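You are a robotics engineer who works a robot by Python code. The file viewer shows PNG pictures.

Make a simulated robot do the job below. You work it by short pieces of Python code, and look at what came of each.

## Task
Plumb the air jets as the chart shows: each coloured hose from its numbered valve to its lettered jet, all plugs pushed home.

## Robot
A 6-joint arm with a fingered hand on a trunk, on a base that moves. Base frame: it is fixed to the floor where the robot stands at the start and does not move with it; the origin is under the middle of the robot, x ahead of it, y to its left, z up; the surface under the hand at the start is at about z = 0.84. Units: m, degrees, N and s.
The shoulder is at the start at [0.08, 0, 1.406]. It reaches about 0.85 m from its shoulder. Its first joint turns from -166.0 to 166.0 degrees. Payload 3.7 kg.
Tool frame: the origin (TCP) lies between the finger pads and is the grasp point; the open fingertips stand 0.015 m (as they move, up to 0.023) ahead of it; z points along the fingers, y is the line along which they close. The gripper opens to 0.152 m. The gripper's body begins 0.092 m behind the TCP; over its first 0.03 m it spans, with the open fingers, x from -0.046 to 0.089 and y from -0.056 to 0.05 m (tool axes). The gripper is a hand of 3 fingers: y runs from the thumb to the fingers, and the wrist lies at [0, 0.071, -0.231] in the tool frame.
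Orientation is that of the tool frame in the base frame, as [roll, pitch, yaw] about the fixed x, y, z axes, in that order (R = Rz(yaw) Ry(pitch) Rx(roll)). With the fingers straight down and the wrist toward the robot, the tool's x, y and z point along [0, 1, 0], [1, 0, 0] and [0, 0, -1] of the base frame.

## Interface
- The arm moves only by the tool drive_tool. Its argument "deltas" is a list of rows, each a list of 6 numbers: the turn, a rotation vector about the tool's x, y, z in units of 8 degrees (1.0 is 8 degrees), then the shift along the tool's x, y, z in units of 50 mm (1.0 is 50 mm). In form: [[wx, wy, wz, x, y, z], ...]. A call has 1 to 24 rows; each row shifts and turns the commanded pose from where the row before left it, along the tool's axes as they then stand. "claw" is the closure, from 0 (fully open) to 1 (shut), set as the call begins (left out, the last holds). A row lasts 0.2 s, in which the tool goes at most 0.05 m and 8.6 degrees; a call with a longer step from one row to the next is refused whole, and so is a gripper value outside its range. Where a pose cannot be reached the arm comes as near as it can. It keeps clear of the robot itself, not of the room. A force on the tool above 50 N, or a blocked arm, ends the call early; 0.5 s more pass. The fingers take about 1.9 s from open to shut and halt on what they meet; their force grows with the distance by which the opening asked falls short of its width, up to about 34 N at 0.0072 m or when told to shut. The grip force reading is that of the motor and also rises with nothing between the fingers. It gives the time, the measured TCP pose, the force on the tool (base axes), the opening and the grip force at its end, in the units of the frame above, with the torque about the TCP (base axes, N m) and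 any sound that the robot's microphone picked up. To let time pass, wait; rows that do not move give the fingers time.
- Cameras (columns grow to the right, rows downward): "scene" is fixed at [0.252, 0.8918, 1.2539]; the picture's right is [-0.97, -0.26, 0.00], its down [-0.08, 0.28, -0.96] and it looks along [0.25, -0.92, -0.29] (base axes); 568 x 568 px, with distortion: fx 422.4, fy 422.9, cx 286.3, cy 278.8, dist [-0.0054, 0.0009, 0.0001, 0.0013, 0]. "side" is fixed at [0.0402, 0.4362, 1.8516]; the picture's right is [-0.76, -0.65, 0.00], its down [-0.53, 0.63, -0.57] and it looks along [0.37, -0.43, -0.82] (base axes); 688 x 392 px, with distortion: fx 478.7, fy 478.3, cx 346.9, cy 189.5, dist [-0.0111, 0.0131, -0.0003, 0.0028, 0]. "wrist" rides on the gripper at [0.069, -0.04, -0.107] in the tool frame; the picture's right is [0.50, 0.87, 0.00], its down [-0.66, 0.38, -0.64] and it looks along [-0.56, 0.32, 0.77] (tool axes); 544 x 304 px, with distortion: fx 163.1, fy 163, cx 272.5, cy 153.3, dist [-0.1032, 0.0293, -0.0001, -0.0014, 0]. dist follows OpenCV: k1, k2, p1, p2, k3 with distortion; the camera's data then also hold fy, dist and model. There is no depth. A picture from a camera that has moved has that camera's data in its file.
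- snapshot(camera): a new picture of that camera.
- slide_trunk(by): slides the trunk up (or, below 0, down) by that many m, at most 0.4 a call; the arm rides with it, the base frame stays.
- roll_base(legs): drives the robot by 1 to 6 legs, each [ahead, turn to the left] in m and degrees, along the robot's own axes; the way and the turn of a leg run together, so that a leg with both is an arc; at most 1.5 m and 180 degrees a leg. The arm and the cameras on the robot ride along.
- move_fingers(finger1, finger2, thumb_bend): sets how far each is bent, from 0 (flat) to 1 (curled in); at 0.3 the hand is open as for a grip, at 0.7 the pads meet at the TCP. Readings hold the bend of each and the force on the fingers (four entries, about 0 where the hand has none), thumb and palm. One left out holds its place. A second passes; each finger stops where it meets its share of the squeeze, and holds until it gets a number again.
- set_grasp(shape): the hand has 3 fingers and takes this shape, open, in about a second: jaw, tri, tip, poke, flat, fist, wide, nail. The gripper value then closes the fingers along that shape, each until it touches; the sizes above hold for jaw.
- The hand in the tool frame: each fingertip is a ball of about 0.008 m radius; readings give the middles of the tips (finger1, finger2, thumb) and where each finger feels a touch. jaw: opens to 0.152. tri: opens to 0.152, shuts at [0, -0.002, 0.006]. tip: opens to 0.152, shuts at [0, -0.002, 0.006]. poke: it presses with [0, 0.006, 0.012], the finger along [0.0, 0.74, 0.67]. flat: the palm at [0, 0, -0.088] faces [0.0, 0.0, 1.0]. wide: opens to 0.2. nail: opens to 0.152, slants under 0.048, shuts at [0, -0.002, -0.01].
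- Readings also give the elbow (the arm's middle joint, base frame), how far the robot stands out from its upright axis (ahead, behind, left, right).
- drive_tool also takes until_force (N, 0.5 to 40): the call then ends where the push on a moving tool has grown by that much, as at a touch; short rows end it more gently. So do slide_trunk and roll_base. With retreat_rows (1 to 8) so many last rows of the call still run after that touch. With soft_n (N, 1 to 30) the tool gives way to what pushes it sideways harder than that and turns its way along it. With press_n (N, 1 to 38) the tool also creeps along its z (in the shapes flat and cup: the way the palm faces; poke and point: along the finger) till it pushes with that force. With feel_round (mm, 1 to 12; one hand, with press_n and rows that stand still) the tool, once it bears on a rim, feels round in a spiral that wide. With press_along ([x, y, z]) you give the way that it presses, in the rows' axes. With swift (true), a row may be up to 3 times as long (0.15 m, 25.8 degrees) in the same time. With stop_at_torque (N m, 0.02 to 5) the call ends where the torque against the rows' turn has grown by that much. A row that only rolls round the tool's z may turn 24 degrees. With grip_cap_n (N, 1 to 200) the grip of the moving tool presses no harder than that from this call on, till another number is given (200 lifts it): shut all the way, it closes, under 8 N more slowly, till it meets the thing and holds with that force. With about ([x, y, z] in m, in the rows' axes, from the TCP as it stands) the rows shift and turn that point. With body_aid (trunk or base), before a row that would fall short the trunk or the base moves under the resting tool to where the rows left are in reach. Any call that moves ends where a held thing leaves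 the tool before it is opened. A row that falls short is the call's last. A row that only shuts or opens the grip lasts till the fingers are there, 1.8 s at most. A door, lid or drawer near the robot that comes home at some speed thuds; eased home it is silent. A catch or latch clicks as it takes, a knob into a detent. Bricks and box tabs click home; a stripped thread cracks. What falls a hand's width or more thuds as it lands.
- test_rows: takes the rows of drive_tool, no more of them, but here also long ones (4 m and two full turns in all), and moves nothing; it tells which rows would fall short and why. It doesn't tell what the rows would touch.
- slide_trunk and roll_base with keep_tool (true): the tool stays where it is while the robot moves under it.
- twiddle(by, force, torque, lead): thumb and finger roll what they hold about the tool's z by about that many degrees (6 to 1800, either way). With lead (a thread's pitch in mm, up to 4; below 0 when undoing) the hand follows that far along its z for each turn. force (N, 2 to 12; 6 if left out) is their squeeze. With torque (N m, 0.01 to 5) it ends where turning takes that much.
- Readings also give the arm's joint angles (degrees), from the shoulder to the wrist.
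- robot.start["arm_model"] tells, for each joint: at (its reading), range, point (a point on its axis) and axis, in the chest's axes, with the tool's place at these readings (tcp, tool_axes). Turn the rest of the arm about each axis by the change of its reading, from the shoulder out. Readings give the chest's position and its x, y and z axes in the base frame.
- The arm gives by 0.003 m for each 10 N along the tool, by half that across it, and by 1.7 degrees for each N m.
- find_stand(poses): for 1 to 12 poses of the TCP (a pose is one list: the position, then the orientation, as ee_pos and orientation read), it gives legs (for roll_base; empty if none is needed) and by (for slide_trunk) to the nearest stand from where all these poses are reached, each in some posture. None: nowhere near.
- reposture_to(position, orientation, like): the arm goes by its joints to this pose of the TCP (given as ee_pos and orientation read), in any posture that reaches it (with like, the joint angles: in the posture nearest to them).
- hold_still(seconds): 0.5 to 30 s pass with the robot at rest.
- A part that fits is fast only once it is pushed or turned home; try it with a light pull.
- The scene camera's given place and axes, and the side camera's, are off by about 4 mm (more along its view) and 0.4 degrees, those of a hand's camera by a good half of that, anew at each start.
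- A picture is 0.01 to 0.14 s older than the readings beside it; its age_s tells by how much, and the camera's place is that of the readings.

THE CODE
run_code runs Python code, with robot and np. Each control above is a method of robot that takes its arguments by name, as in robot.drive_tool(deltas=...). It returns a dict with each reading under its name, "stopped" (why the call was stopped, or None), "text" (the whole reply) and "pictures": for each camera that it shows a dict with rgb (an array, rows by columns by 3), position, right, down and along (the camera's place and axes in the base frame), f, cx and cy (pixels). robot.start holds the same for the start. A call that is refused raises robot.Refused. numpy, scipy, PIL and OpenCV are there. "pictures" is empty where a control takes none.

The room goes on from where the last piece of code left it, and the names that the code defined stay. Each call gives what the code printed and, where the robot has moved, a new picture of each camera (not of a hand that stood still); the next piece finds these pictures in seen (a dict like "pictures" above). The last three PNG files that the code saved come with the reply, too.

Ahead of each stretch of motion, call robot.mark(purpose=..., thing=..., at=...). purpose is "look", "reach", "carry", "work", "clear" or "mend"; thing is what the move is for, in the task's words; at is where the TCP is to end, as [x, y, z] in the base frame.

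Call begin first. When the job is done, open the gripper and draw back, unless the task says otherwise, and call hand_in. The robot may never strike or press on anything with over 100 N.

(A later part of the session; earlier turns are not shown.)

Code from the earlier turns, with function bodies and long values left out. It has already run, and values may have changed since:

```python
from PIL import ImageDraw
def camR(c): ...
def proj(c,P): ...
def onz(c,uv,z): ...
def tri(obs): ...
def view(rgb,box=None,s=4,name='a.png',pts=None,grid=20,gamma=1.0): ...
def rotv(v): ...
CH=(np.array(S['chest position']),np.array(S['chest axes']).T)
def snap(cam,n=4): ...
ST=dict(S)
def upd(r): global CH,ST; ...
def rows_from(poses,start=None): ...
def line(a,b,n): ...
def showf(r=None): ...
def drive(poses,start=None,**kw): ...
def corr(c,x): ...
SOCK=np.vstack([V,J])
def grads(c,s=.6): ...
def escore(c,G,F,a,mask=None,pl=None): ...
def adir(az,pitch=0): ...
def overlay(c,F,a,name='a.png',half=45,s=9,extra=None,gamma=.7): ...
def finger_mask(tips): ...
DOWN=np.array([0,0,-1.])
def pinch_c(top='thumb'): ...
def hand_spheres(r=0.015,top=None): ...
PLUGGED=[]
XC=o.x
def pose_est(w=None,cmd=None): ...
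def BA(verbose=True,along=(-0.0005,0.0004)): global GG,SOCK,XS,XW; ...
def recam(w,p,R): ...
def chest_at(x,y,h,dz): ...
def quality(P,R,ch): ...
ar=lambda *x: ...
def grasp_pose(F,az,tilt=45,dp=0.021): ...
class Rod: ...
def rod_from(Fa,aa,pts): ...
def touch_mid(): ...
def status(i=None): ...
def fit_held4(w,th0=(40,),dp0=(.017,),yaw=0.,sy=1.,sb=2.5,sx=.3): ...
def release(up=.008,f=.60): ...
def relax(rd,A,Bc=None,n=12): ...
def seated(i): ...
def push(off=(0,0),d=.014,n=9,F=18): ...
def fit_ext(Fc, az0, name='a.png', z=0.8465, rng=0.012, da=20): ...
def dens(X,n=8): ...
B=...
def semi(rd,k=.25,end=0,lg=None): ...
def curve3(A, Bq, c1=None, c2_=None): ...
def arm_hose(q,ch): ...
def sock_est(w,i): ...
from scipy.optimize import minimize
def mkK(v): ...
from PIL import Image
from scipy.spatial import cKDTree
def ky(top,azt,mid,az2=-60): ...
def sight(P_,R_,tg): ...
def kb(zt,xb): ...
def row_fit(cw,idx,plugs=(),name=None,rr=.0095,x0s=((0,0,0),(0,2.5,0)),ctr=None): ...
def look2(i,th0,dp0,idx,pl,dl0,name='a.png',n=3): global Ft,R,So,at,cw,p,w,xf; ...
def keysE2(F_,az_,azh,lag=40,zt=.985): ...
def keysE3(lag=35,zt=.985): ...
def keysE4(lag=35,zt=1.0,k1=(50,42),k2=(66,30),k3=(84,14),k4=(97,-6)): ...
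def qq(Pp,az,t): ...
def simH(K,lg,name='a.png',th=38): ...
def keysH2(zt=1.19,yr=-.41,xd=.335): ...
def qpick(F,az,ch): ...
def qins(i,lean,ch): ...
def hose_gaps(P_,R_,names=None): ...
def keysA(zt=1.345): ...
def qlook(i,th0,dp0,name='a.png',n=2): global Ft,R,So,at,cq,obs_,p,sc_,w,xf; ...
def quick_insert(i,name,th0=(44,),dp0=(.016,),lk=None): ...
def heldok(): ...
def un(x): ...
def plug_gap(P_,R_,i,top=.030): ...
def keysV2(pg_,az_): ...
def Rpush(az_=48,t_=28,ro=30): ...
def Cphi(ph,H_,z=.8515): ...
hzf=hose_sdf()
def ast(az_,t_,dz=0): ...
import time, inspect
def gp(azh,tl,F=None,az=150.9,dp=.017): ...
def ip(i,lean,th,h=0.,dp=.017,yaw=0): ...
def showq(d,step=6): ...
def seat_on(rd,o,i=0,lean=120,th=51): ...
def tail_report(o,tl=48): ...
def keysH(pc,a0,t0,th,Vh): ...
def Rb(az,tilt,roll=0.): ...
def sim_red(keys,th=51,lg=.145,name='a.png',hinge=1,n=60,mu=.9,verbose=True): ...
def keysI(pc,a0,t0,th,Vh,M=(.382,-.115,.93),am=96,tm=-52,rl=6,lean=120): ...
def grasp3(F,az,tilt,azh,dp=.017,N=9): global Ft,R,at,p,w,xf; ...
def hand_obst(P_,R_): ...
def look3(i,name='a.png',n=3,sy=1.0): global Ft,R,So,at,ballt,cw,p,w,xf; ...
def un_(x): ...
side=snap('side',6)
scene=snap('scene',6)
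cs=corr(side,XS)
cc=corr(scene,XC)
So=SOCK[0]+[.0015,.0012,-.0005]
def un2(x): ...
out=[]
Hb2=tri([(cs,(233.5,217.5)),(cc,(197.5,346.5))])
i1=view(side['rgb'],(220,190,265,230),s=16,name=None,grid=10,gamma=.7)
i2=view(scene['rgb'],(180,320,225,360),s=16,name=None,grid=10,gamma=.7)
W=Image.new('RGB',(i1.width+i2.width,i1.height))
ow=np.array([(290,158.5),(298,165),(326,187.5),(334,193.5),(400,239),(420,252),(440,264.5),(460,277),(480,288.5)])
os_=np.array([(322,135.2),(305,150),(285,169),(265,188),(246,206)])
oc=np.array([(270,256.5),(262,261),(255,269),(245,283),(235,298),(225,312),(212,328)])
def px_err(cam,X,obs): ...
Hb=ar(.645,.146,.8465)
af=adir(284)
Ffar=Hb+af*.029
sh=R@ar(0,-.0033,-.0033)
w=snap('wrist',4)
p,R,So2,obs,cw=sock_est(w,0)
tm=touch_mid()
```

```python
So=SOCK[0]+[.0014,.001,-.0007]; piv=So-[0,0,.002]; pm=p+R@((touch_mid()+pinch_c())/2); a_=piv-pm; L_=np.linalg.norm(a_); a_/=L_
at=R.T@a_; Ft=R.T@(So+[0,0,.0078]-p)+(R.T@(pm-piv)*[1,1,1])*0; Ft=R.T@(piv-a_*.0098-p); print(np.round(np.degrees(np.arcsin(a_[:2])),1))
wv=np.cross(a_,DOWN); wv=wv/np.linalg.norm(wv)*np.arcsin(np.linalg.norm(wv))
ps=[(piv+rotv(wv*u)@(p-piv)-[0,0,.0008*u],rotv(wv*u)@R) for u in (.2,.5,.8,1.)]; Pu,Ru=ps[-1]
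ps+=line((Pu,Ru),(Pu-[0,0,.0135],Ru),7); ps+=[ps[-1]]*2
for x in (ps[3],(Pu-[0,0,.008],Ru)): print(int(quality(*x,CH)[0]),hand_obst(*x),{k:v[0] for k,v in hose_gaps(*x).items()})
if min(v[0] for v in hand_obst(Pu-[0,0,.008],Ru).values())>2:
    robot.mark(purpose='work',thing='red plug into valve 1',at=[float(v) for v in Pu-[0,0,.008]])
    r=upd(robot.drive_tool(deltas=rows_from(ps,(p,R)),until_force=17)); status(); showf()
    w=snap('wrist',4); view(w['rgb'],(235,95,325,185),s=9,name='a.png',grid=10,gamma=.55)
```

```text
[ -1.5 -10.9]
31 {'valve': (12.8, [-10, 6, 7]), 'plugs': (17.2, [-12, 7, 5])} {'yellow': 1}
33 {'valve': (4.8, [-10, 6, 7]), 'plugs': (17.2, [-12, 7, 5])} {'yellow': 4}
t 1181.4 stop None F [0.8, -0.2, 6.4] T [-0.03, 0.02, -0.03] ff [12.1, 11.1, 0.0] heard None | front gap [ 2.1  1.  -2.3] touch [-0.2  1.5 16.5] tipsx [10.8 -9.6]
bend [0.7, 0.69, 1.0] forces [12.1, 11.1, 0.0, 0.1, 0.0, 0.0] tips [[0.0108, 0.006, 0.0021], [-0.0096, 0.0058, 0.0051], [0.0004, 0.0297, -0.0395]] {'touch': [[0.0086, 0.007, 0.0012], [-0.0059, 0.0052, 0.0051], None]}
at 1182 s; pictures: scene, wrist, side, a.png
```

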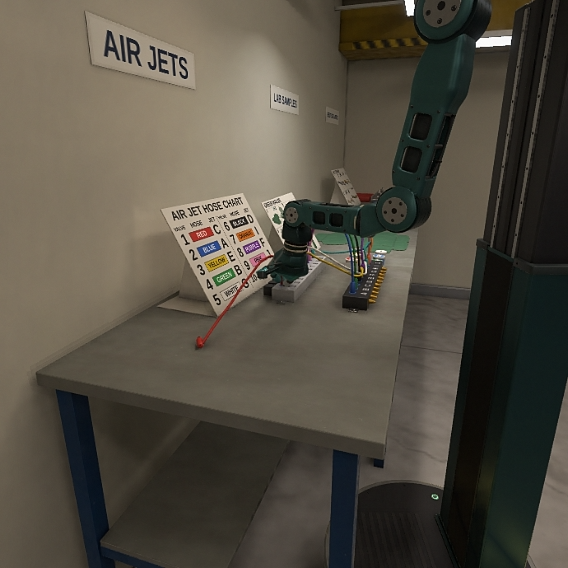

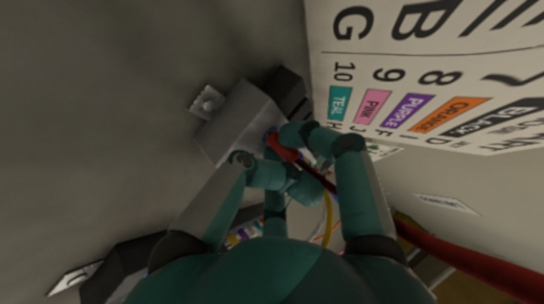

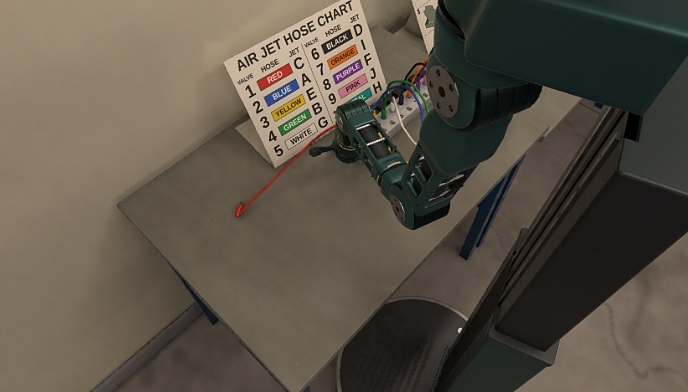

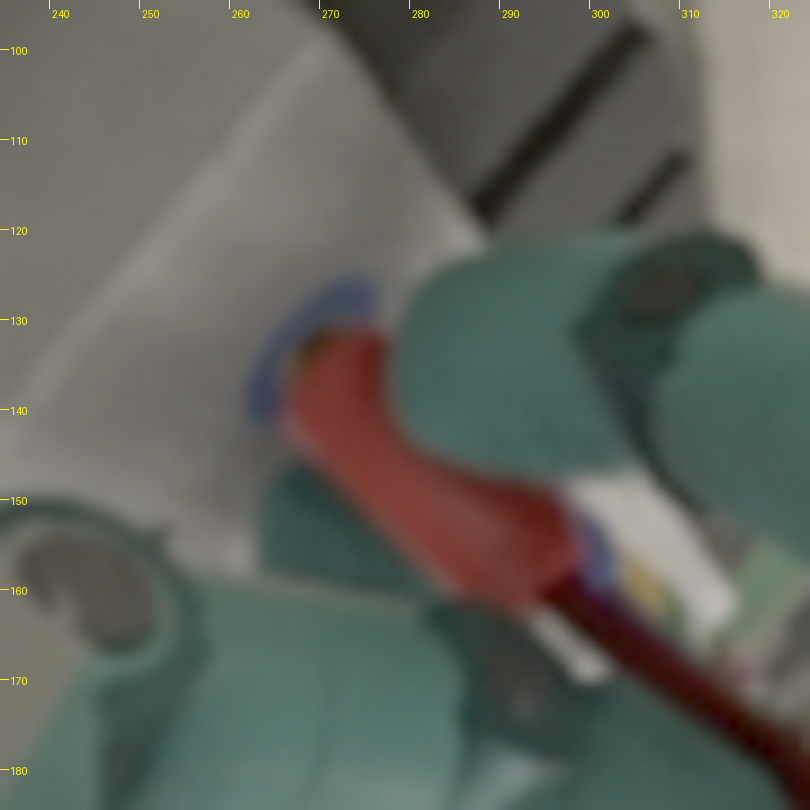

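```python
r=upd(robot.move_fingers(finger1=1,finger2=1)); status(); showf()
if not r.get('heard') and ST['fingertips'][0][0]-ST['fingertips'][1][0]>.018 and min(ST['finger forces'][:2])>8:
    r=push((0,.0006),.010,5,14); showf()
w=snap('wrist',4); view(w['rgb'],(235,95,325,185),s=9,name='a.png',grid=10,gamma=.55)
```

```text
t 1182.5 stop None F [1.6, -1.0, 5.9] T [-0.02, 0.04, -0.01] ff [16.6, 15.3, 0.1] heard None | front gap [ 2.3  0.6 -2.7] touch [-0.2  0.9 16. ] tipsx [ 10.8 -10. ]
bend [0.7, 0.69, 1.0] forces [16.6, 15.3, 0.1, 0.1, 0.0, 0.1] tips [[0.0108, 0.006, 0.0021], [-0.01, 0.0058, 0.0045], [0.0002, 0.0289, -0.041]] {'touch': [[0.0083, 0.007, 0.0024], [-0.006, 0.0053, 0.0041], None]}
t 1184.3 stop stopped in row 6: the force on the tool changed by as much as was asked; the commanded pose now lies on the row's line, as far along as the tool got F [-1.2, 0.2, 2.3] T [-0.06, 0.05, 0.01] ff [16.4, 16.7, 0.1] heard None | front gap [ 3.   0.4 -5.2] touch [-0.7  1.6 13.5] tipsx [ 10.  -10.7]
bend [0.7, 0.69, 1.0] forces [16.4, 16.7, 0.1, 0.0, 0.0, 0.0] tips [[0.01, 0.0061, 0.0016], [-0.0107, 0.0061, 0.0044], [0.0007, 0.029, -0.0403]] {'touch': [[0.0071, 0.0052, 0.0008], [-0.006, 0.0058, 0.004], None]}
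at 1185 s; pictures: scene, wrist, side, a.png
```

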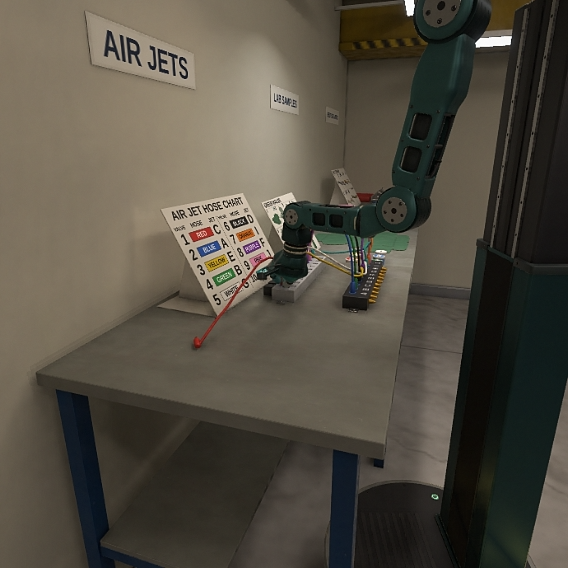

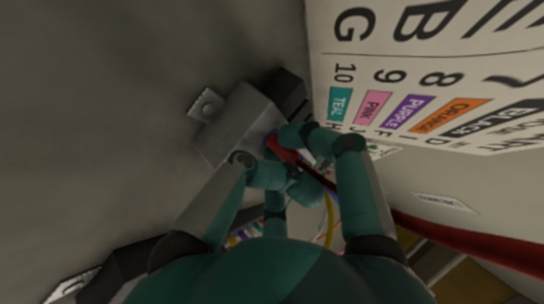

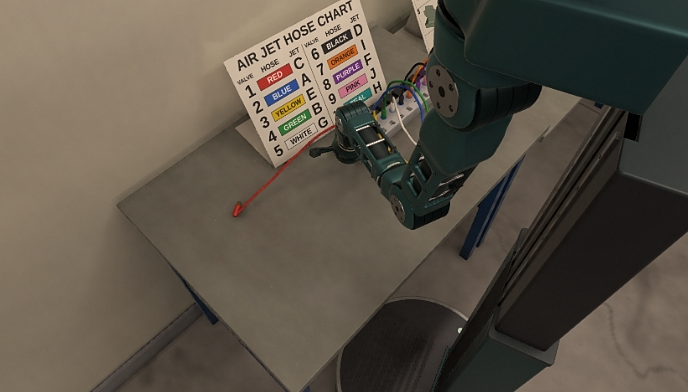

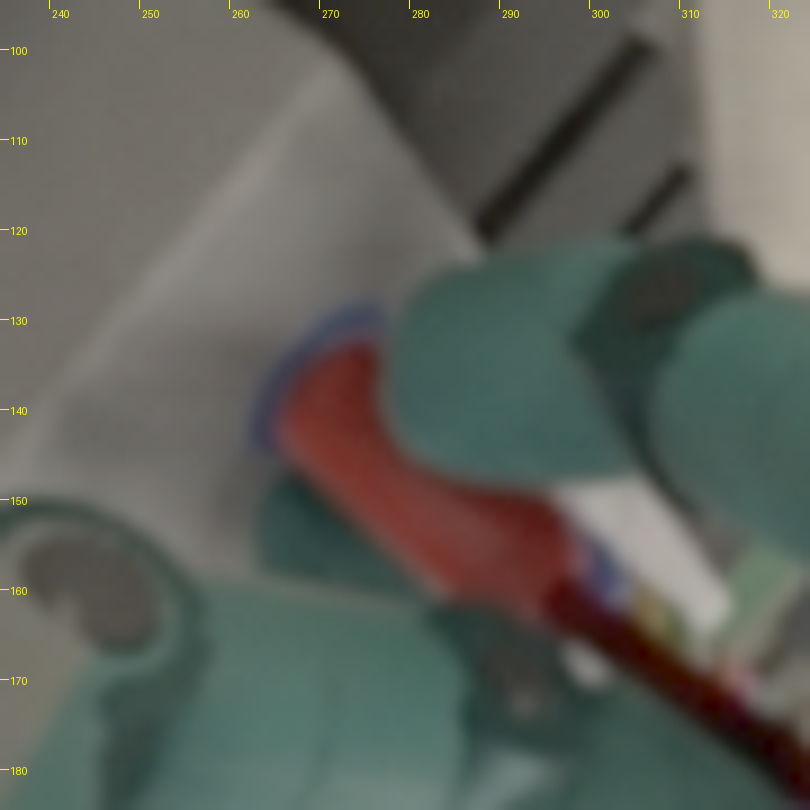

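```python
print(ST['text'][:700])
w=snap('wrist',10); p,R,So2,obs,cw=sock_est(w,0); G=grads(cw); print(np.round((So2-SOCK[0])*1000,1),obs)
mk=finger_mask(ST['fingertips'])
for g in (0,1,2,3,4):
    f=lambda y:-escore(cw,G,*un2(np.r_[y[0],y[1],g,y[2],y[3]]),mk)+.004*((y[2]/1.5)**2+(y[3]/1.5)**2+(y[1]/6)**2)
    o=minimize(f,np.zeros(4),method='Nelder-Mead',options=dict(xatol=.03,fatol=1e-5,initial_simplex=np.vstack([np.zeros(4),np.diag([3,3.,1,1])]))); print(g,np.round(o.x,1),round(-o.fun,3))
t=np.linspace(0,2*np.pi,40); ring=lambda S_,r_:S_+np.c_[np.cos(t),np.sin(t),0*t]*r_
im=view(w['rgb'],(255,120,295,160),s=22,name=None,grid=5,gamma=.55); dr=ImageDraw.Draw(im)
for r_,col in ((.009,(255,255,0)),(.0065,(0,255,255))):
    for u in proj(cw,ring(So2,r_)): X=(u[0]+.5-255)*22; Y=(u[1]+.5-120)*22; dr.ellipse([X-1.5,Y-1.5,X+1.5,Y+1.5],fill=col)
im.save('a.png')
```

```text
time_s: 1184.3
ee_pos: [0.5604, -0.2134, 0.8858]
orientation: [133.1, -6.5, 24.7]
force: [-1.2, 0.2, 2.3]
wrist_torque: [-0.06, 0.05, 0.01]
grip_width: 0.0333
finger_force: 16.8
shape: fingers
bend: [0.7, 0.69, 1.0]
finger forces: [16.4, 16.7, 0.1, 0.0, 0.0, 0.0]
fingertips: [[0.01, 0.0061, 0.0016], [-0.0107, 0.0061, 0.0044], [0.0007, 0.029, -0.0403]]
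touch: [[0.0071, 0.0052, 0.0008], [-0.006, 0.0058, 0.004], -]
joint angles: [37.6, 4.0, 0.0, 85.1, 0.1, -79.6, 42.6]
elbow: [0.2494, -0.0088, 1.1337]
joints allow a turn about the tool's z of: [170.0, -310.0]
trunk travel left (down, up): [-0.831, 0.009]
robot x, y, heading: [0.1197, -0.0085, 14.6]
stands out: [0.443, 0.268, 0.304, 0.333]
chest
[0.6 3.5 0. ] [('arcs', np.float64(7.3))]
0 [ 1.9  4.  -2.1 -1.6] 0.364
1 [ 1.2  4.6 -1.7 -0.7] 0.371
2 [ 0.8  6.9 -1.6  0.2] 0.373
3 [ 0.2  8.  -1.3  1.3] 0.369
4 [-0.8 11.5 -0.9  1.5] 0.36
at 1185 s; pictures: a.png
```

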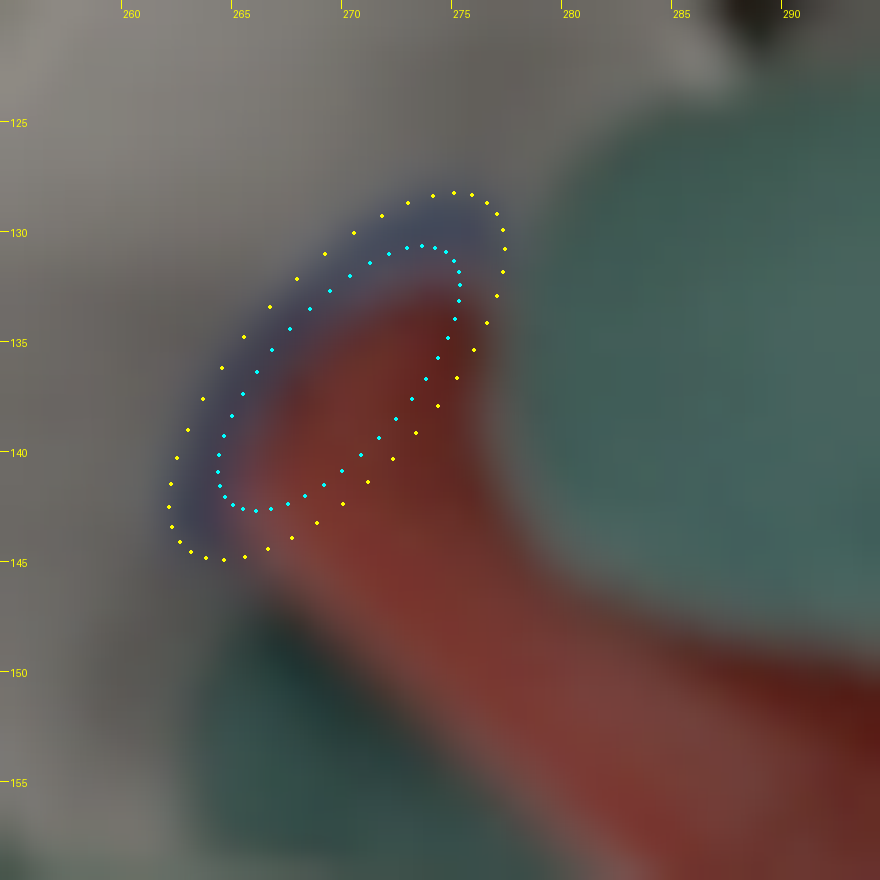

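```python
robot.mark(purpose='work',thing='red plug into valve 1',at=[float(v) for v in p-[0,0,.002]])
r=push((0,.0005),.010,5,22); showf(); print(ST.get('mean force'))
w=snap('wrist',6); p,R,So2,obs,cw=sock_est(w,0); print(np.round((So2-SOCK[0])*1000,1),obs)
im=view(w['rgb'],(255,120,295,160),s=22,name=None,grid=5,gamma=.55); dr=ImageDraw.Draw(im)
for r_,col in ((.009,(255,255,0)),(.0065,(0,255,255))):
    for u in proj(cw,ring(So2,r_)): X=(u[0]+.5-255)*22; Y=(u[1]+.5-120)*22; dr.ellipse([X-1.5,Y-1.5,X+1.5,Y+1.5],fill=col)
im.save('a.png')
```

```text
t 1186.2 stop None F [-4.5, 2.5, 21.9] T [-0.24, 0.12, -0.09] ff [16.2, 30.7, 0.0] heard snap | front gap [ 4.6 -0.2 -5.6] touch [-0.   0.  10.9] tipsx [ 10.  -11.2]
bend [0.71, 0.69, 1.0] forces [16.2, 30.7, 0.0, 0.0, 0.0, 0.1] tips [[0.01, 0.0061, 0.0016], [-0.0112, 0.0059, 0.0023], [0.0007, 0.029, -0.0403]] {'touch': [[0.0071, 0.0062, 0.001], [-0.009, 0.0029, 0.0077], None], 'heard': 'snap'}
[-4.61, 2.66, 22.06]
[1.2 2.7 0. ] [('arcs', np.float64(6.1))]
at 1186 s; pictures: scene, wrist, side, a.png
```

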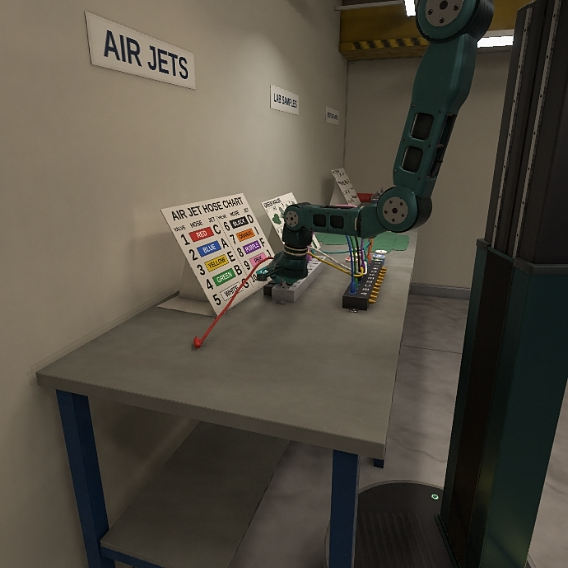

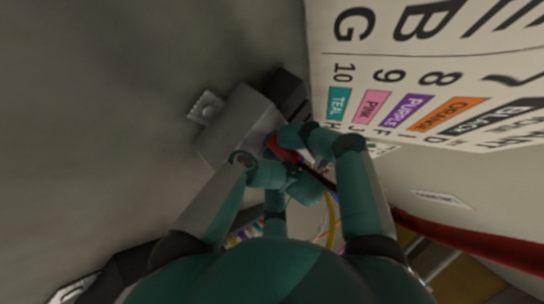

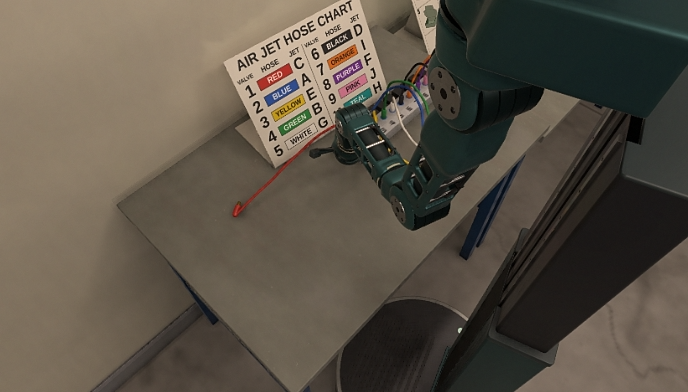

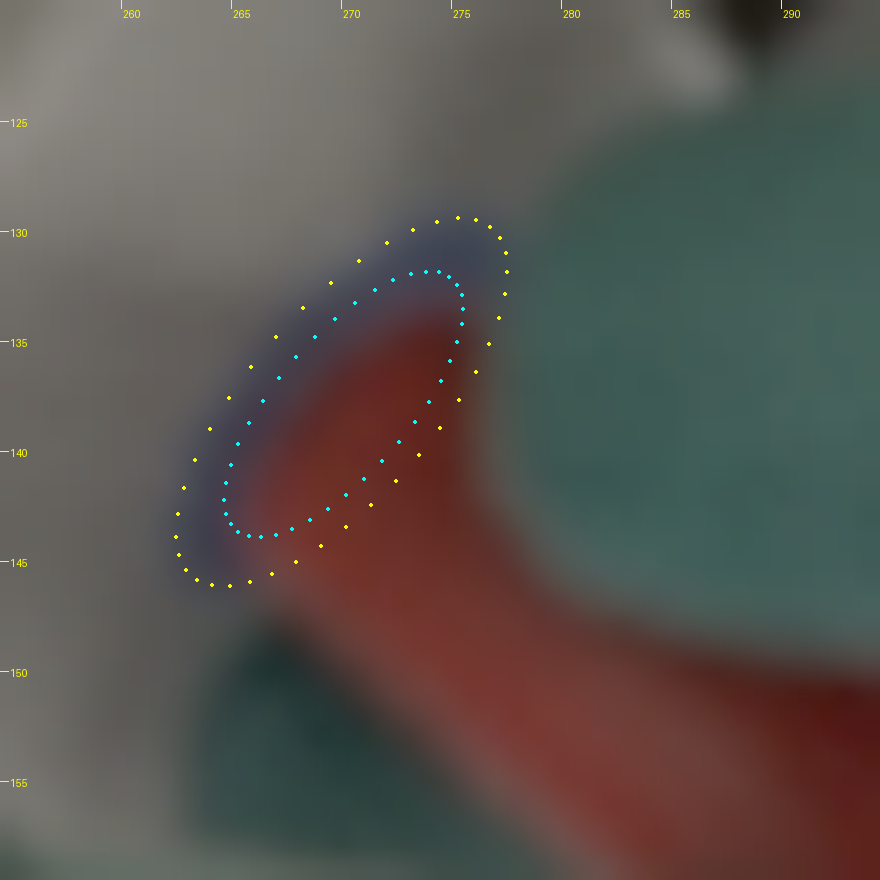

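```python
r=release(.0065,.635); PLUGGED.append(0); print(len(PLUGGED),ST['force'])
side=snap('side',6); scene=snap('scene',6); cs=corr(side,XS); cc=corr(scene,XC); w=snap('wrist',4); p,R=pose_est(w); cw=corr(recam(w,p,R),XW)
i1=view(side['rgb'],(220,188,265,228),s=16,name=None,grid=10,gamma=.7); i2=view(scene['rgb'],(180,320,225,360),s=16,name=None,grid=10,gamma=.7)
W=Image.new('RGB',(i1.width+i2.width,i1.height)); W.paste(i1,(0,0)); W.paste(i2,(i1.width,0)); W.save('b.png')
i1=view(side['rgb'],(225,95,385,235),s=5,name=None,grid=10,gamma=.8); i2=view(scene['rgb'],(185,220,345,360),s=5,name=None,grid=10,gamma=.8)
W=Image.new('RGB',(i1.width+i2.width,i1.height)); W.paste(i1,(0,0)); W.paste(i2,(i1.width,0)); W.save('c.png')
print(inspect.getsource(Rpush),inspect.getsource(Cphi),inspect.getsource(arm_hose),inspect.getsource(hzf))
```

```text
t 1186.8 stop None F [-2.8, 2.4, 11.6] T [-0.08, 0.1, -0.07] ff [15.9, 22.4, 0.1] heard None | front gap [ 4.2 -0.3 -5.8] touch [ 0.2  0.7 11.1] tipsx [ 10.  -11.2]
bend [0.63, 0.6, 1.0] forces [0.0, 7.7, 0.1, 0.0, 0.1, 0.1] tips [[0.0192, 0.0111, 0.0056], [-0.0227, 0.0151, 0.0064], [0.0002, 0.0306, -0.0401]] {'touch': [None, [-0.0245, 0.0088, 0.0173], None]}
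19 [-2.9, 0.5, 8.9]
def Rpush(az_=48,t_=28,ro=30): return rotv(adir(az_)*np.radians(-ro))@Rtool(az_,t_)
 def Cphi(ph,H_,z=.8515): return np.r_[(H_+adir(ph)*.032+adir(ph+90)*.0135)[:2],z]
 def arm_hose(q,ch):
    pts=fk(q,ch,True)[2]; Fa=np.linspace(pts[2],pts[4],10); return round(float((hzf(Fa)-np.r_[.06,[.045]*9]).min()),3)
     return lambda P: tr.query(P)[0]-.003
at 1190 s; pictures: scene, wrist, side, b.png, c.png
```

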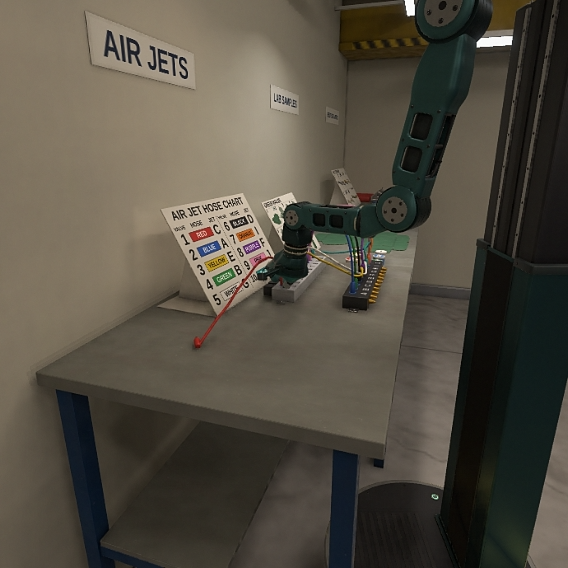

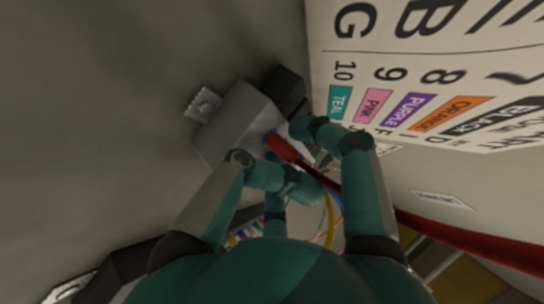

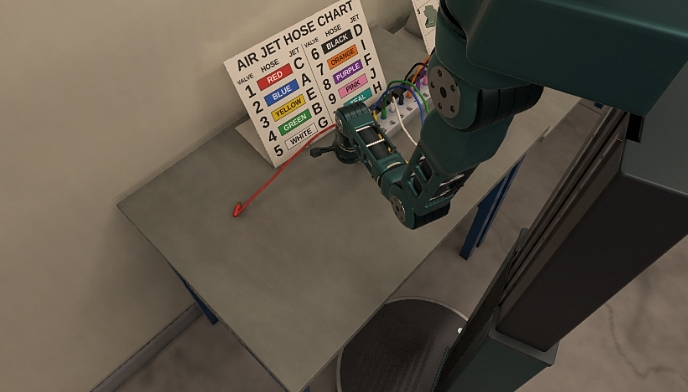

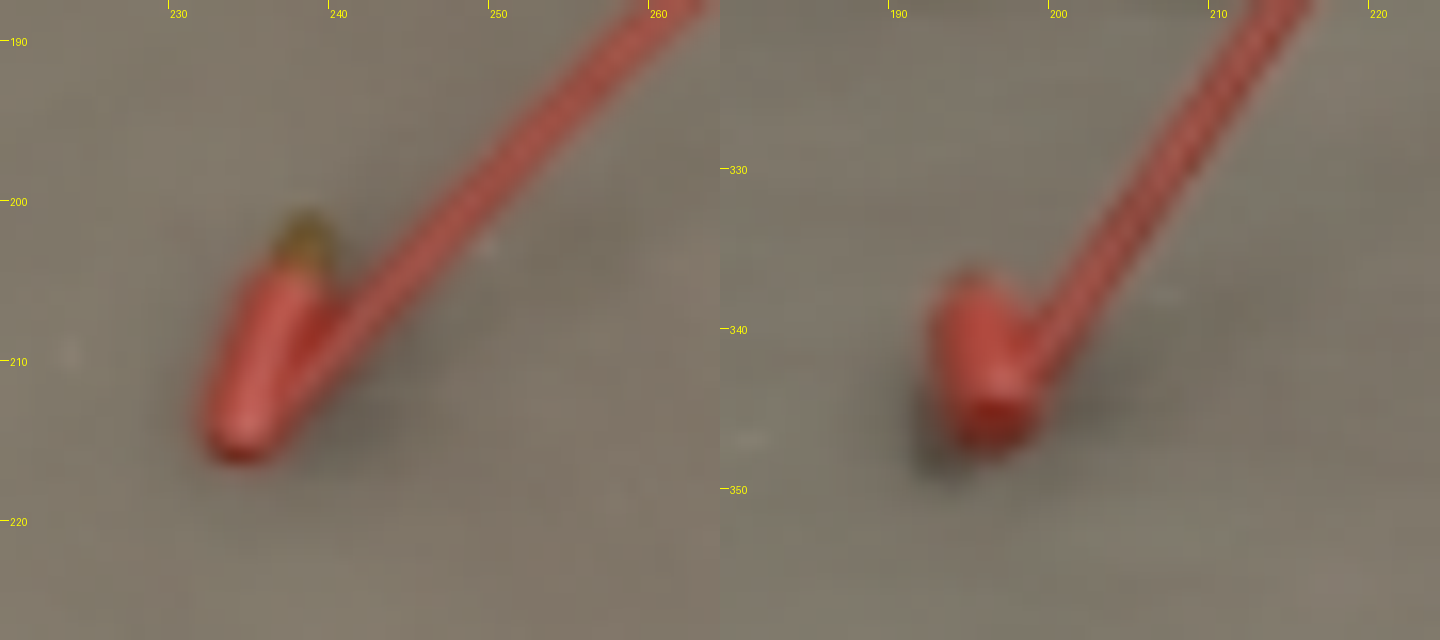

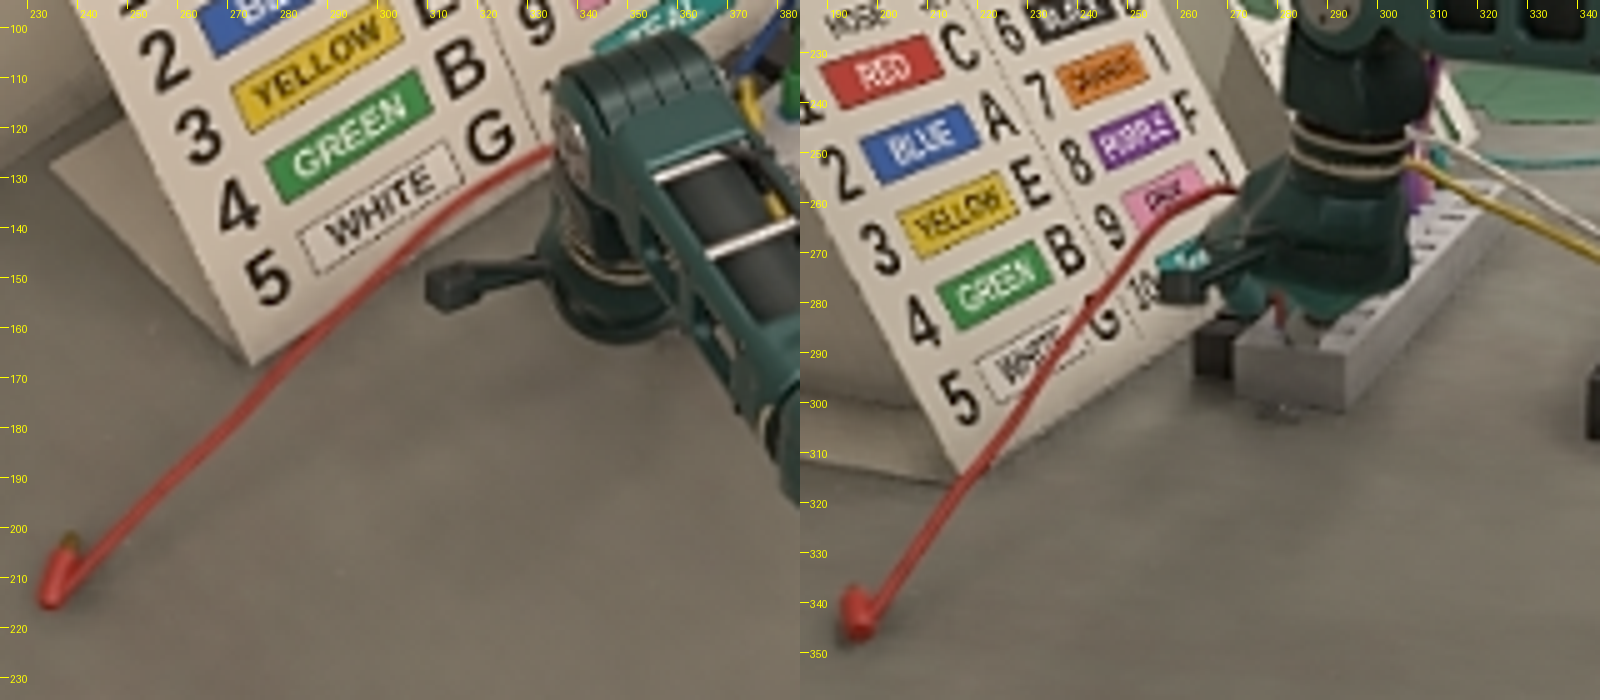

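```python
Ff=onz(cs,(237.5,204.8),.8465); Ff,azf=fit_ext(Ff,312,'a.png',rng=.004,da=15); Hh=Ff-adir(azf)*.029; print('hinge',np.round(Hh,4))
os_=np.array([(334,125),(320,132.6),(305,146),(285,164),(270,179),(255,193),(243,207)]); oc=np.array([(271,257),(262,259),(255,265),(245,279),(232,297),(220,314),(205,334)])
best=None
for L_ in (.41,.42,.43):
  for k_ in (.25,1,2):
    t=np.linspace(0,1,12)[1:-1]; b0=SOCK[0]+[0,0,.03]; P=b0+(Hh-b0)*t[:,None]+np.outer(np.sin(np.pi*t**.6)*.07,[0,0,1])
    rd=Rod(rod_from(SOCK[0],DOWN,np.vstack([P,Hh,Hh+adir(77)*.044])),.15,.15,.9,L_); semi(rd,.0001,1); semi(rd,k_,0); relax(rd,seated(0),(Ff,adir(azf)),8)
    e1,e2=px_err(cs,rd.X,os_),px_err(cc,rd.X,oc); print(L_,k_,'top %.3f'%rd.X[:,2].max(),np.round(e1,1),np.round(e2,1)); sc_=(e1**2).sum()+(e2**2).sum()
    if best is None or sc_<best[0]: best=(sc_,rd,L_,k_)
rdR=best[1]; print(best[2:],np.round(rdR.X,3).tolist())
for az_ in (35,45,55,65):
    print(az_,[int(quality(*grasp_pose(Hh+adir(az_)*.029,az_,tl,.017),chest_at(*B,dz))[0]) for tl in (48,44) for dz in (.065,.04,.02,0,-.03)],np.round(quality(*grasp_pose(Hh+adir(az_)*.029,az_,48,.017),chest_at(*B,0))[1]))
for h in (0,.03,.05): print('C',h,[int(quality(*ip(12,226,40,h),chest_at(*B,dz))[0]) for dz in (.065,.04,.02,0,-.03)])
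```

```text
[0.6603 0.1157 0.8465] 302.4 0.78
hinge [0.6447 0.1402 0.8465]
0.41 0.25 top 0.931 [18.6 24.  26.9 28.4 24.1 16.9  5.4] [16.9 22.3 25.8 28.1 26.  18.8  7.4]
0.41 1 top 0.952 [5.9 6.4 5.  5.  4.3 4.  1.3] [6.5 8.1 7.7 5.8 5.1 4.1 2.9]
0.41 2 top 0.951 [5.9 7.  6.  6.  4.9 4.3 1.4] [6.3 8.7 8.7 7.  6.1 4.7 3. ]
0.42 0.25 top 0.921 [21.4 29.4 35.4 38.9 32.5 12.6  5.4] [-18.9 -25.  -28.8 -37.3  36.7  25.6   7.6]
0.42 1 top 0.960 [4.1 4.1 2.7 3.  2.8 3.1 0.9] [3.9 5.1 4.8 3.1 3.  2.7 2.4]
0.42 2 top 0.959 [4.1 4.8 3.8 4.2 3.7 3.6 1.2] [3.8 5.9 6.  4.6 4.3 3.6 2.7]
0.43 0.25 top 0.920 [22.2 31.6 39.1 43.6 35.5 12.6  5.4] [-19.6 -21.9 -28.2 -37.3  39.7  26.9   7.6]
0.43 1 top 0.969 [2.2 1.9 0.3 0.9 1.1 2.  0.5] [1.4 2.3 1.9 0.5 0.9 1.3 2. ]
0.43 2 top 0.967 [2.2 2.6 1.5 2.3 2.3 2.8 0.8] [1.3 3.1 3.3 2.1 2.3 2.3 2.3]
(0.43, 1) [[0.562, -0.221, 0.86], [0.562, -0.221, 0.882], [0.562, -0.221, 0.904], [0.563, -0.214, 0.925], [0.566, -0.202, 0.942], [0.57, -0.186, 0.955], [0.574, -0.167, 0.964], [0.579, -0.147, 0.968], [0.583, -0.126, 0.969], [0.588, -0.105, 0.966], [0.593, -0.085, 0.961], [0.597, -0.065, 0.954], [0.602, -0.046, 0.946], [0.606, -0.027, 0.936], [0.611, -0.008, 0.927], [0.615, 0.01, 0.916], [0.619, 0.029, 0.906], [0.623, 0.047, 0.895], [0.627, 0.065, 0.885], [0.632, 0.084, 0.875], [0.636, 0.103, 0.865], [0.64, 0.121, 0.856], [0.645, 0.14, 0.846], [0.657, 0.122, 0.846], [0.668, 0.103, 0.846]]
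35 [25, 35, 35, 35, 35, 31, 42, 43, 43, 43] [ 12.   1.  73. 110. -35.  65.]
45 [15, 31, 35, 35, 35, 24, 36, 43, 43, 43] [ 18.   5.  68. 102. -50.  69.]
55 [-99, 20, 31, 35, 35, 9, 27, 37, 43, 43] [ 21.  11.  60.  98. -63.  70.]
65 [-99, -99, 17, 28, 35, -99, 11, 25, 34, 42] [ 24.  18.  49.  94. -75.  67.]
C 0 [24, 19, 14, 10, 4]
C 0.03 [18, 12, 8, 4, -99]
C 0.05 [13, 8, 4, 0, -99]
at 1190 s; pictures: a.png
```

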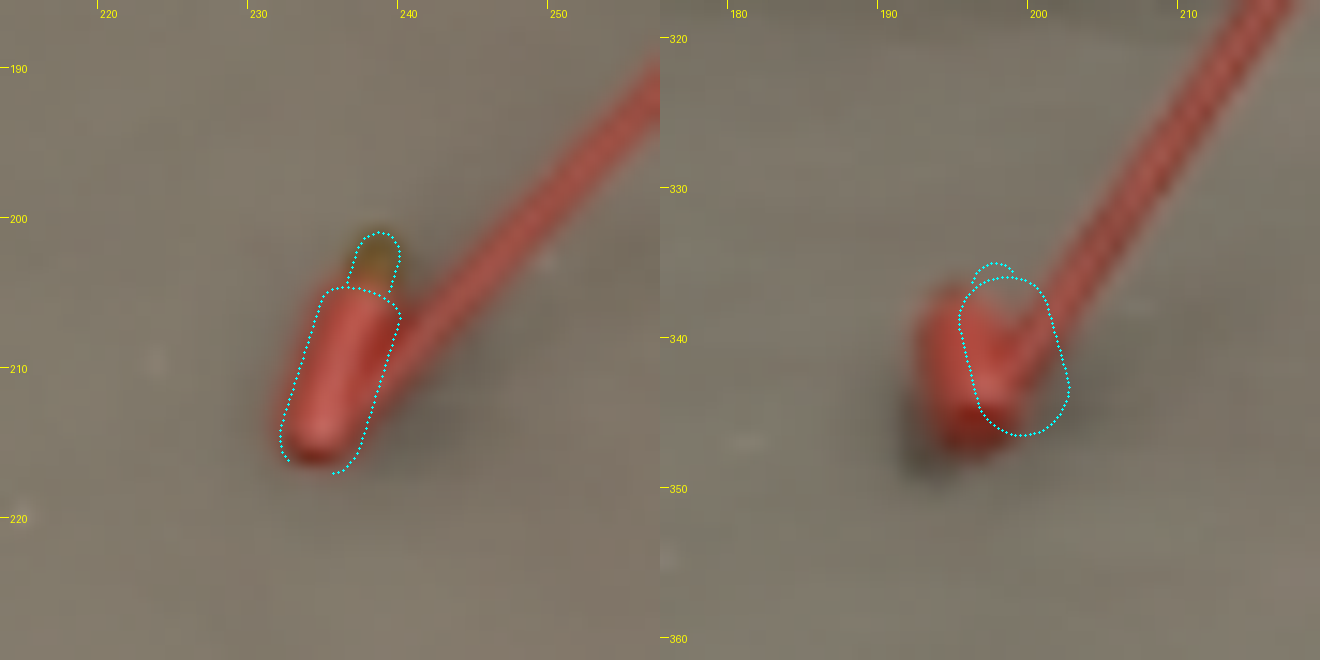

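```python
t=np.linspace(0,1,12)[1:-1]; Hh=ar(.647,.140,.8465); azf=302.; Ff=Hh+adir(azf)*.029; b0=SOCK[0]+[0,0,.03]; P=b0+(Hh-b0)*t[:,None]+np.outer(np.sin(np.pi*t**.6)*.07,[0,0,1])
rdR=Rod(rod_from(SOCK[0],DOWN,np.vstack([P,Hh,Hh+adir(77)*.044])),.15,.15,.9,.436); semi(rdR,.0001,1); relax(rdR,seated(0),(Ff,adir(azf)),8); REDH=dens(rdR.X[2:-2],8)
def hs2(r1,r2):
    a,ra=hand_spheres(r1); b,rb=hand_spheres(r2); a=a.copy(); a[4:8]=b[4:8]; out=[a]; rr=[ra]
    for k in (0,4,8):
        for j in (1,2): out+=[a[k+j]+(a[k+j+1]-a[k+j])*np.array([[.33],[.66]])]; rr+=[[.0095,.0095]]
    return np.vstack(out),np.concatenate(rr)
F1T=ar(.0173,.0098,.006)
def Cf(ph,H_,z=.851,r=.035,off=.0125): return np.r_[(H_+adir(ph)*r-adir(ph+90)*off)[:2],z]
def red_gap(P_,R_,hs):
    C_=hs[0]@R_.T+P_; D=np.linalg.norm(C_[:,None]-REDH,axis=2).min(1)-hs[1]-.003; return round(D.min()*1e3,1),int(D.argmin())
S0_=np.r_[(Hh+adir(280)*.046)[:2],.851]
for r2 in (.020,.040):
  hs=hs2(.020,r2)
  for azh in (45,60):
    for tl,ro in ((15,22),(25,22),(32,22),(20,30),(28,30)):
        R_=Rpush(azh,tl,-ro); T_=[S0_+[0,0,.02],S0_]+[Cf(ph,Hh) for ph in (305,325,350,375,400)]; m=[quality(x-R_@F1T,R_,CH) for x in T_]
        low=((hs[0]@R_.T+S0_-R_@F1T)[:,2]-hs[1]-.84); pl=min((np.linalg.norm((hs[0]@R_.T+Cf(ph,Hh)-R_@F1T)[4:8,None]-(Hh+np.outer(np.linspace(0,.028,6),adir(ph))),axis=2).min(1)-hs[1][4:8]-.0065).min() for ph in range(305,401,8))
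        print(r2,azh,tl,ro,'m',min(int(x[0]) for x in m),None if m[1][1] is None else np.round(m[1][1]).astype(int),'hose',[red_gap(x-R_@F1T,R_,hs) for x in T_[:5]],'table',np.round(low[[0,1,2,4]]*1e3,1),'f2-plug %.1f'%(pl*1e3))
print('now',red_gap(p,R,hs2(.022,.027)))
```

```text
0.02 45 15 22 m -99 [ 21  29  38  65 -58 107] hose [(np.float64(6.2), 0), (np.float64(-1.7), 4), (np.float64(0.9), 4), (np.float64(-0.2), 4), (np.float64(7.6), 4)] table [ 1.   2.6 23.3 14. ] f2-plug 1.0
0.02 45 25 22 m -2 [ 24  24  41  77 -58  98] hose [(np.float64(6.4), 0), (np.float64(-4.7), 8), (np.float64(-0.9), 8), (np.float64(-0.1), 4), (np.float64(7.7), 4)] table [ 1.1  0.9 18.6 14.1] f2-plug 1.1
0.02 45 32 22 m -5 [ 26  22  39  87 -59  89] hose [(np.float64(6.5), 0), (np.float64(-7.2), 9), (np.float64(-3.3), 9), (np.float64(-3.6), 8), (np.float64(5.1), 8)] table [ 1.1 -0.3 14.7 14.1] f2-plug 1.1
0.02 45 20 30 m -99 None hose [(np.float64(6.2), 0), (np.float64(-4.2), 8), (np.float64(0.0), 8), (np.float64(3.5), 4), (np.float64(11.5), 4)] table [ 1.1 -0.2 15.5 18.4] f2-plug 5.5
0.02 45 28 30 m -99 None hose [(np.float64(6.3), 0), (np.float64(-8.6), 8), (np.float64(-4.8), 8), (np.float64(0.6), 8), (np.float64(10.4), 8)] table [ 1.1 -1.4 11.7 18.5] f2-plug 5.5
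0.02 60 15 22 m -99 None hose [(np.float64(6.2), 0), (np.float64(0.2), 9), (np.float64(2.2), 4), (np.float64(-2.9), 4), (np.float64(3.2), 4)] table [ 1.   2.6 23.3 14. ] f2-plug 1.0
0.02 60 25 22 m -99 None hose [(np.float64(6.3), 0), (np.float64(-7.2), 8), (np.float64(-3.9), 8), (np.float64(-2.8), 4), (np.float64(3.3), 4)] table [ 1.1  0.9 18.6 14.1] f2-plug 1.1
0.02 60 32 22 m -99 None hose [(np.float64(3.2), 8), (np.float64(-9.1), 8), (np.float64(-9.7), 8), (np.float64(-2.7), 4), (np.float64(3.4), 4)] table [ 1.1 -0.3 14.7 14.1] f2-plug 1.1
0.02 60 20 30 m -99 None hose [(np.float64(6.1), 0), (np.float64(-0.1), 4), (np.float64(2.3), 4), (np.float64(0.4), 4), (np.float64(7.4), 4)] table [ 1.1 -0.2 15.5 18.4] f2-plug 5.5
0.02 60 28 30 m -99 None hose [(np.float64(6.2), 0), (np.float64(-4.8), 8), (np.float64(-3.8), 8), (np.float64(0.5), 4), (np.float64(7.5), 4)] table [ 1.1 -1.4 11.7 18.5] f2-plug 5.5
0.04 45 15 22 m -99 [ 21  29  38  65 -58 107] hose [(np.float64(6.2), 0), (np.float64(0.1), 9), (np.float64(3.6), 9), (np.float64(10.6), 8), (np.float64(12.7), 4)] table [ 1.   2.6 23.3 18.1] f2-plug 9.0
0.04 45 25 22 m -2 [ 24  24  41  77 -58  98] hose [(np.float64(6.4), 0), (np.float64(-4.7), 8), (np.float64(-0.9), 8), (np.float64(2.1), 8), (np.float64(11.2), 8)] table [ 1.1  0.9 18.6 16.6] f2-plug 8.0
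0.04 45 32 22 m -5 [ 26  22  39  87 -59  89] hose [(np.float64(6.5), 0), (np.float64(-7.2), 9), (np.float64(-3.3), 9), (np.float64(-3.6), 8), (np.float64(5.1), 8)] table [ 1.1 -0.3 14.7 15.7] f2-plug 7.4
0.04 45 20 30 m -99 None hose [(np.float64(6.2), 0), (np.float64(-4.2), 8), (np.float64(0.0), 8), (np.float64(7.6), 8), (np.float64(16.4), 4)] table [ 1.1 -0.2 15.5 24.1] f2-plug 13.3
0.04 45 28 30 m -99 None hose [(np.float64(6.3), 0), (np.float64(-8.6), 8), (np.float64(-4.8), 8), (np.float64(0.6), 8), (np.float64(10.4), 8)] table [ 1.1 -1.4 11.7 23.1] f2-plug 12.5
0.04 60 15 22 m -99 None hose [(np.float64(6.2), 0), (np.float64(0.2), 9), (np.float64(3.4), 9), (np.float64(12.5), 4), (np.float64(9.9), 4)] table [ 1.   2.6 23.3 18.1] f2-plug 9.0
0.04 60 25 22 m -99 None hose [(np.float64(6.3), 0), (np.float64(-7.2), 8), (np.float64(-3.9), 8), (np.float64(5.4), 8), (np.float64(9.4), 4)] table [ 1.1  0.9 18.6 16.6] f2-plug 8.1
0.04 60 32 22 m -99 None hose [(np.float64(3.2), 8), (np.float64(-9.1), 8), (np.float64(-9.7), 8), (np.float64(-0.0), 8), (np.float64(9.1), 4)] table [ 1.1 -0.3 14.7 15.7] f2-plug 7.5
0.04 60 20 30 m -99 None hose [(np.float64(6.1), 0), (np.float64(0.6), 8), (np.float64(2.9), 8), (np.float64(13.1), 8), (np.float64(12.8), 4)] table [ 1.1 -0.2 15.5 24.1] f2-plug 13.3
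0.04 60 28 30 m -99 None hose [(np.float64(6.2), 0), (np.float64(-4.8), 8), (np.float64(-3.8), 8), (np.float64(6.8), 8), (np.float64(12.5), 4)] table [ 1.1 -1.4 11.7 23.1] f2-plug 12.5
now (np.float64(-2.9), 3)
at 1190 s; pictures: none, as the robot has not moved
```

```python
for r2 in (.050,):
  hs=hs2(.020,r2)
  for azh in (30,40,50):
    for tl,ro in ((10,8),(16,9),(22,11),(28,13),(16,14)):
        R_=Rpush(azh,tl,-ro); T_=[S0_+[0,0,.02],S0_]+[Cf(ph,Hh) for ph in (305,325,350,375,400)]; m=[quality(x-R_@F1T,R_,CH) for x in T_]; m2=[quality(x-R_@F1T,R_,chest_at(*B,.04))[0] for x in T_]
        low=((hs[0]@R_.T+S0_-R_@F1T)[:,2]-hs[1]-.84); pl=min((np.linalg.norm((hs[0]@R_.T+Cf(ph,Hh)-R_@F1T)[4:8,None]-(Hh+np.outer(np.linspace(0,.028,6),adir(ph))),axis=2).min(1)-hs[1][4:8]-.0065).min() for ph in range(305,401,8))
        print(azh,tl,ro,'m',min(int(x[0]) for x in m),int(min(m2)),None if m[1][1] is None else np.round(m[1][1]).astype(int),'hose',[(float(g[0]),g[1]) for g in [red_gap(x-R_@F1T,R_,hs) for x in T_[:5]]],'table',np.round(low[[0,1,4,5]]*1e3,1),'f2-plug %.1f'%(pl*1e3))
```

```text
30 10 8 m 30 24 [ 11  16  64  40 -42 136] hose [(6.4, 0), (0.8, 9), (4.8, 9), (11.9, 9), (18.2, 4)] table [ 1.   6.7  6.8 16.1] f2-plug 11.5
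30 16 9 m 35 30 [ 13  13  66  49 -39 128] hose [(6.5, 0), (-1.1, 9), (3.0, 9), (9.7, 9), (18.3, 4)] table [ 1.   5.5  6.4 14.9] f2-plug 11.4
30 22 11 m 36 40 [ 16  11  66  62 -37 117] hose [(6.2, 2), (-2.9, 9), (1.3, 9), (7.6, 9), (14.0, 8)] table [ 1.   4.1  7.1 14.9] f2-plug 11.5
30 28 13 m 34 44 [ 18   9  64  77 -37 104] hose [(2.7, 2), (-4.7, 9), (-0.5, 9), (5.2, 8), (9.6, 8)] table [ 1.   2.5  7.8 14.9] f2-plug 11.7
30 16 14 m 31 34 [ 16  15  62  55 -42 126] hose [(6.4, 0), (-0.6, 9), (3.5, 9), (10.8, 9), (18.6, 8)] table [ 1.   4.4 11.7 21.1] f2-plug 13.0
40 10 8 m 27 37 [ 13  19  60  47 -49 123] hose [(6.4, 0), (-0.5, 9), (3.5, 9), (10.6, 9), (15.4, 4)] table [ 1.   6.7  6.8 16.1] f2-plug 11.3
40 16 9 m 30 39 [ 16  16  61  56 -48 115] hose [(6.4, 0), (-2.4, 9), (1.8, 9), (8.5, 9), (15.3, 4)] table [ 1.   5.5  6.4 14.9] f2-plug 11.2
40 22 11 m 29 39 [ 19  15  60  67 -48 106] hose [(6.5, 0), (-4.2, 9), (0.0, 9), (5.4, 8), (12.1, 8)] table [ 1.   4.1  7.1 14.9] f2-plug 11.5
40 28 13 m 27 38 [ 21  14  57  78 -49  97] hose [(6.5, 0), (-6.1, 9), (-1.9, 9), (1.2, 8), (7.3, 8)] table [ 1.   2.5  7.8 14.9] f2-plug 11.7
40 16 14 m 24 34 [ 18  19  56  59 -51 114] hose [(6.4, 0), (-1.6, 9), (2.4, 9), (9.5, 8), (16.9, 4)] table [ 1.   4.4 11.7 21.1] f2-plug 12.9
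50 10 8 m 20 31 [ 15  22  55  51 -57 111] hose [(6.4, 0), (-1.7, 9), (2.4, 9), (9.5, 9), (15.0, 4)] table [ 1.   6.7  6.8 16.1] f2-plug 11.3
50 16 9 m 22 33 [ 18  20  55  59 -56 105] hose [(6.4, 0), (-3.6, 9), (0.6, 9), (7.6, 9), (14.8, 4)] table [ 1.   5.5  6.4 14.9] f2-plug 11.2
50 22 11 m 20 32 [ 21  19  53  68 -57  98] hose [(6.4, 0), (-5.4, 9), (-1.2, 9), (3.2, 8), (11.6, 8)] table [ 1.   4.1  7.1 14.9] f2-plug 11.4
50 28 13 m 15 29 [ 23  20  48  78 -59  90] hose [(6.5, 0), (-7.4, 9), (-3.2, 9), (-1.5, 8), (6.9, 8)] table [ 1.   2.5  7.8 14.9] f2-plug 11.6
50 16 14 m 11 26 [ 19  24  48  62 -59 105] hose [(6.3, 0), (-2.4, 9), (1.5, 9), (8.6, 8), (16.3, 4)] table [ 1.   4.4 11.7 21.1] f2-plug 12.9
at 1190 s; pictures: none, as the robot has not moved
```

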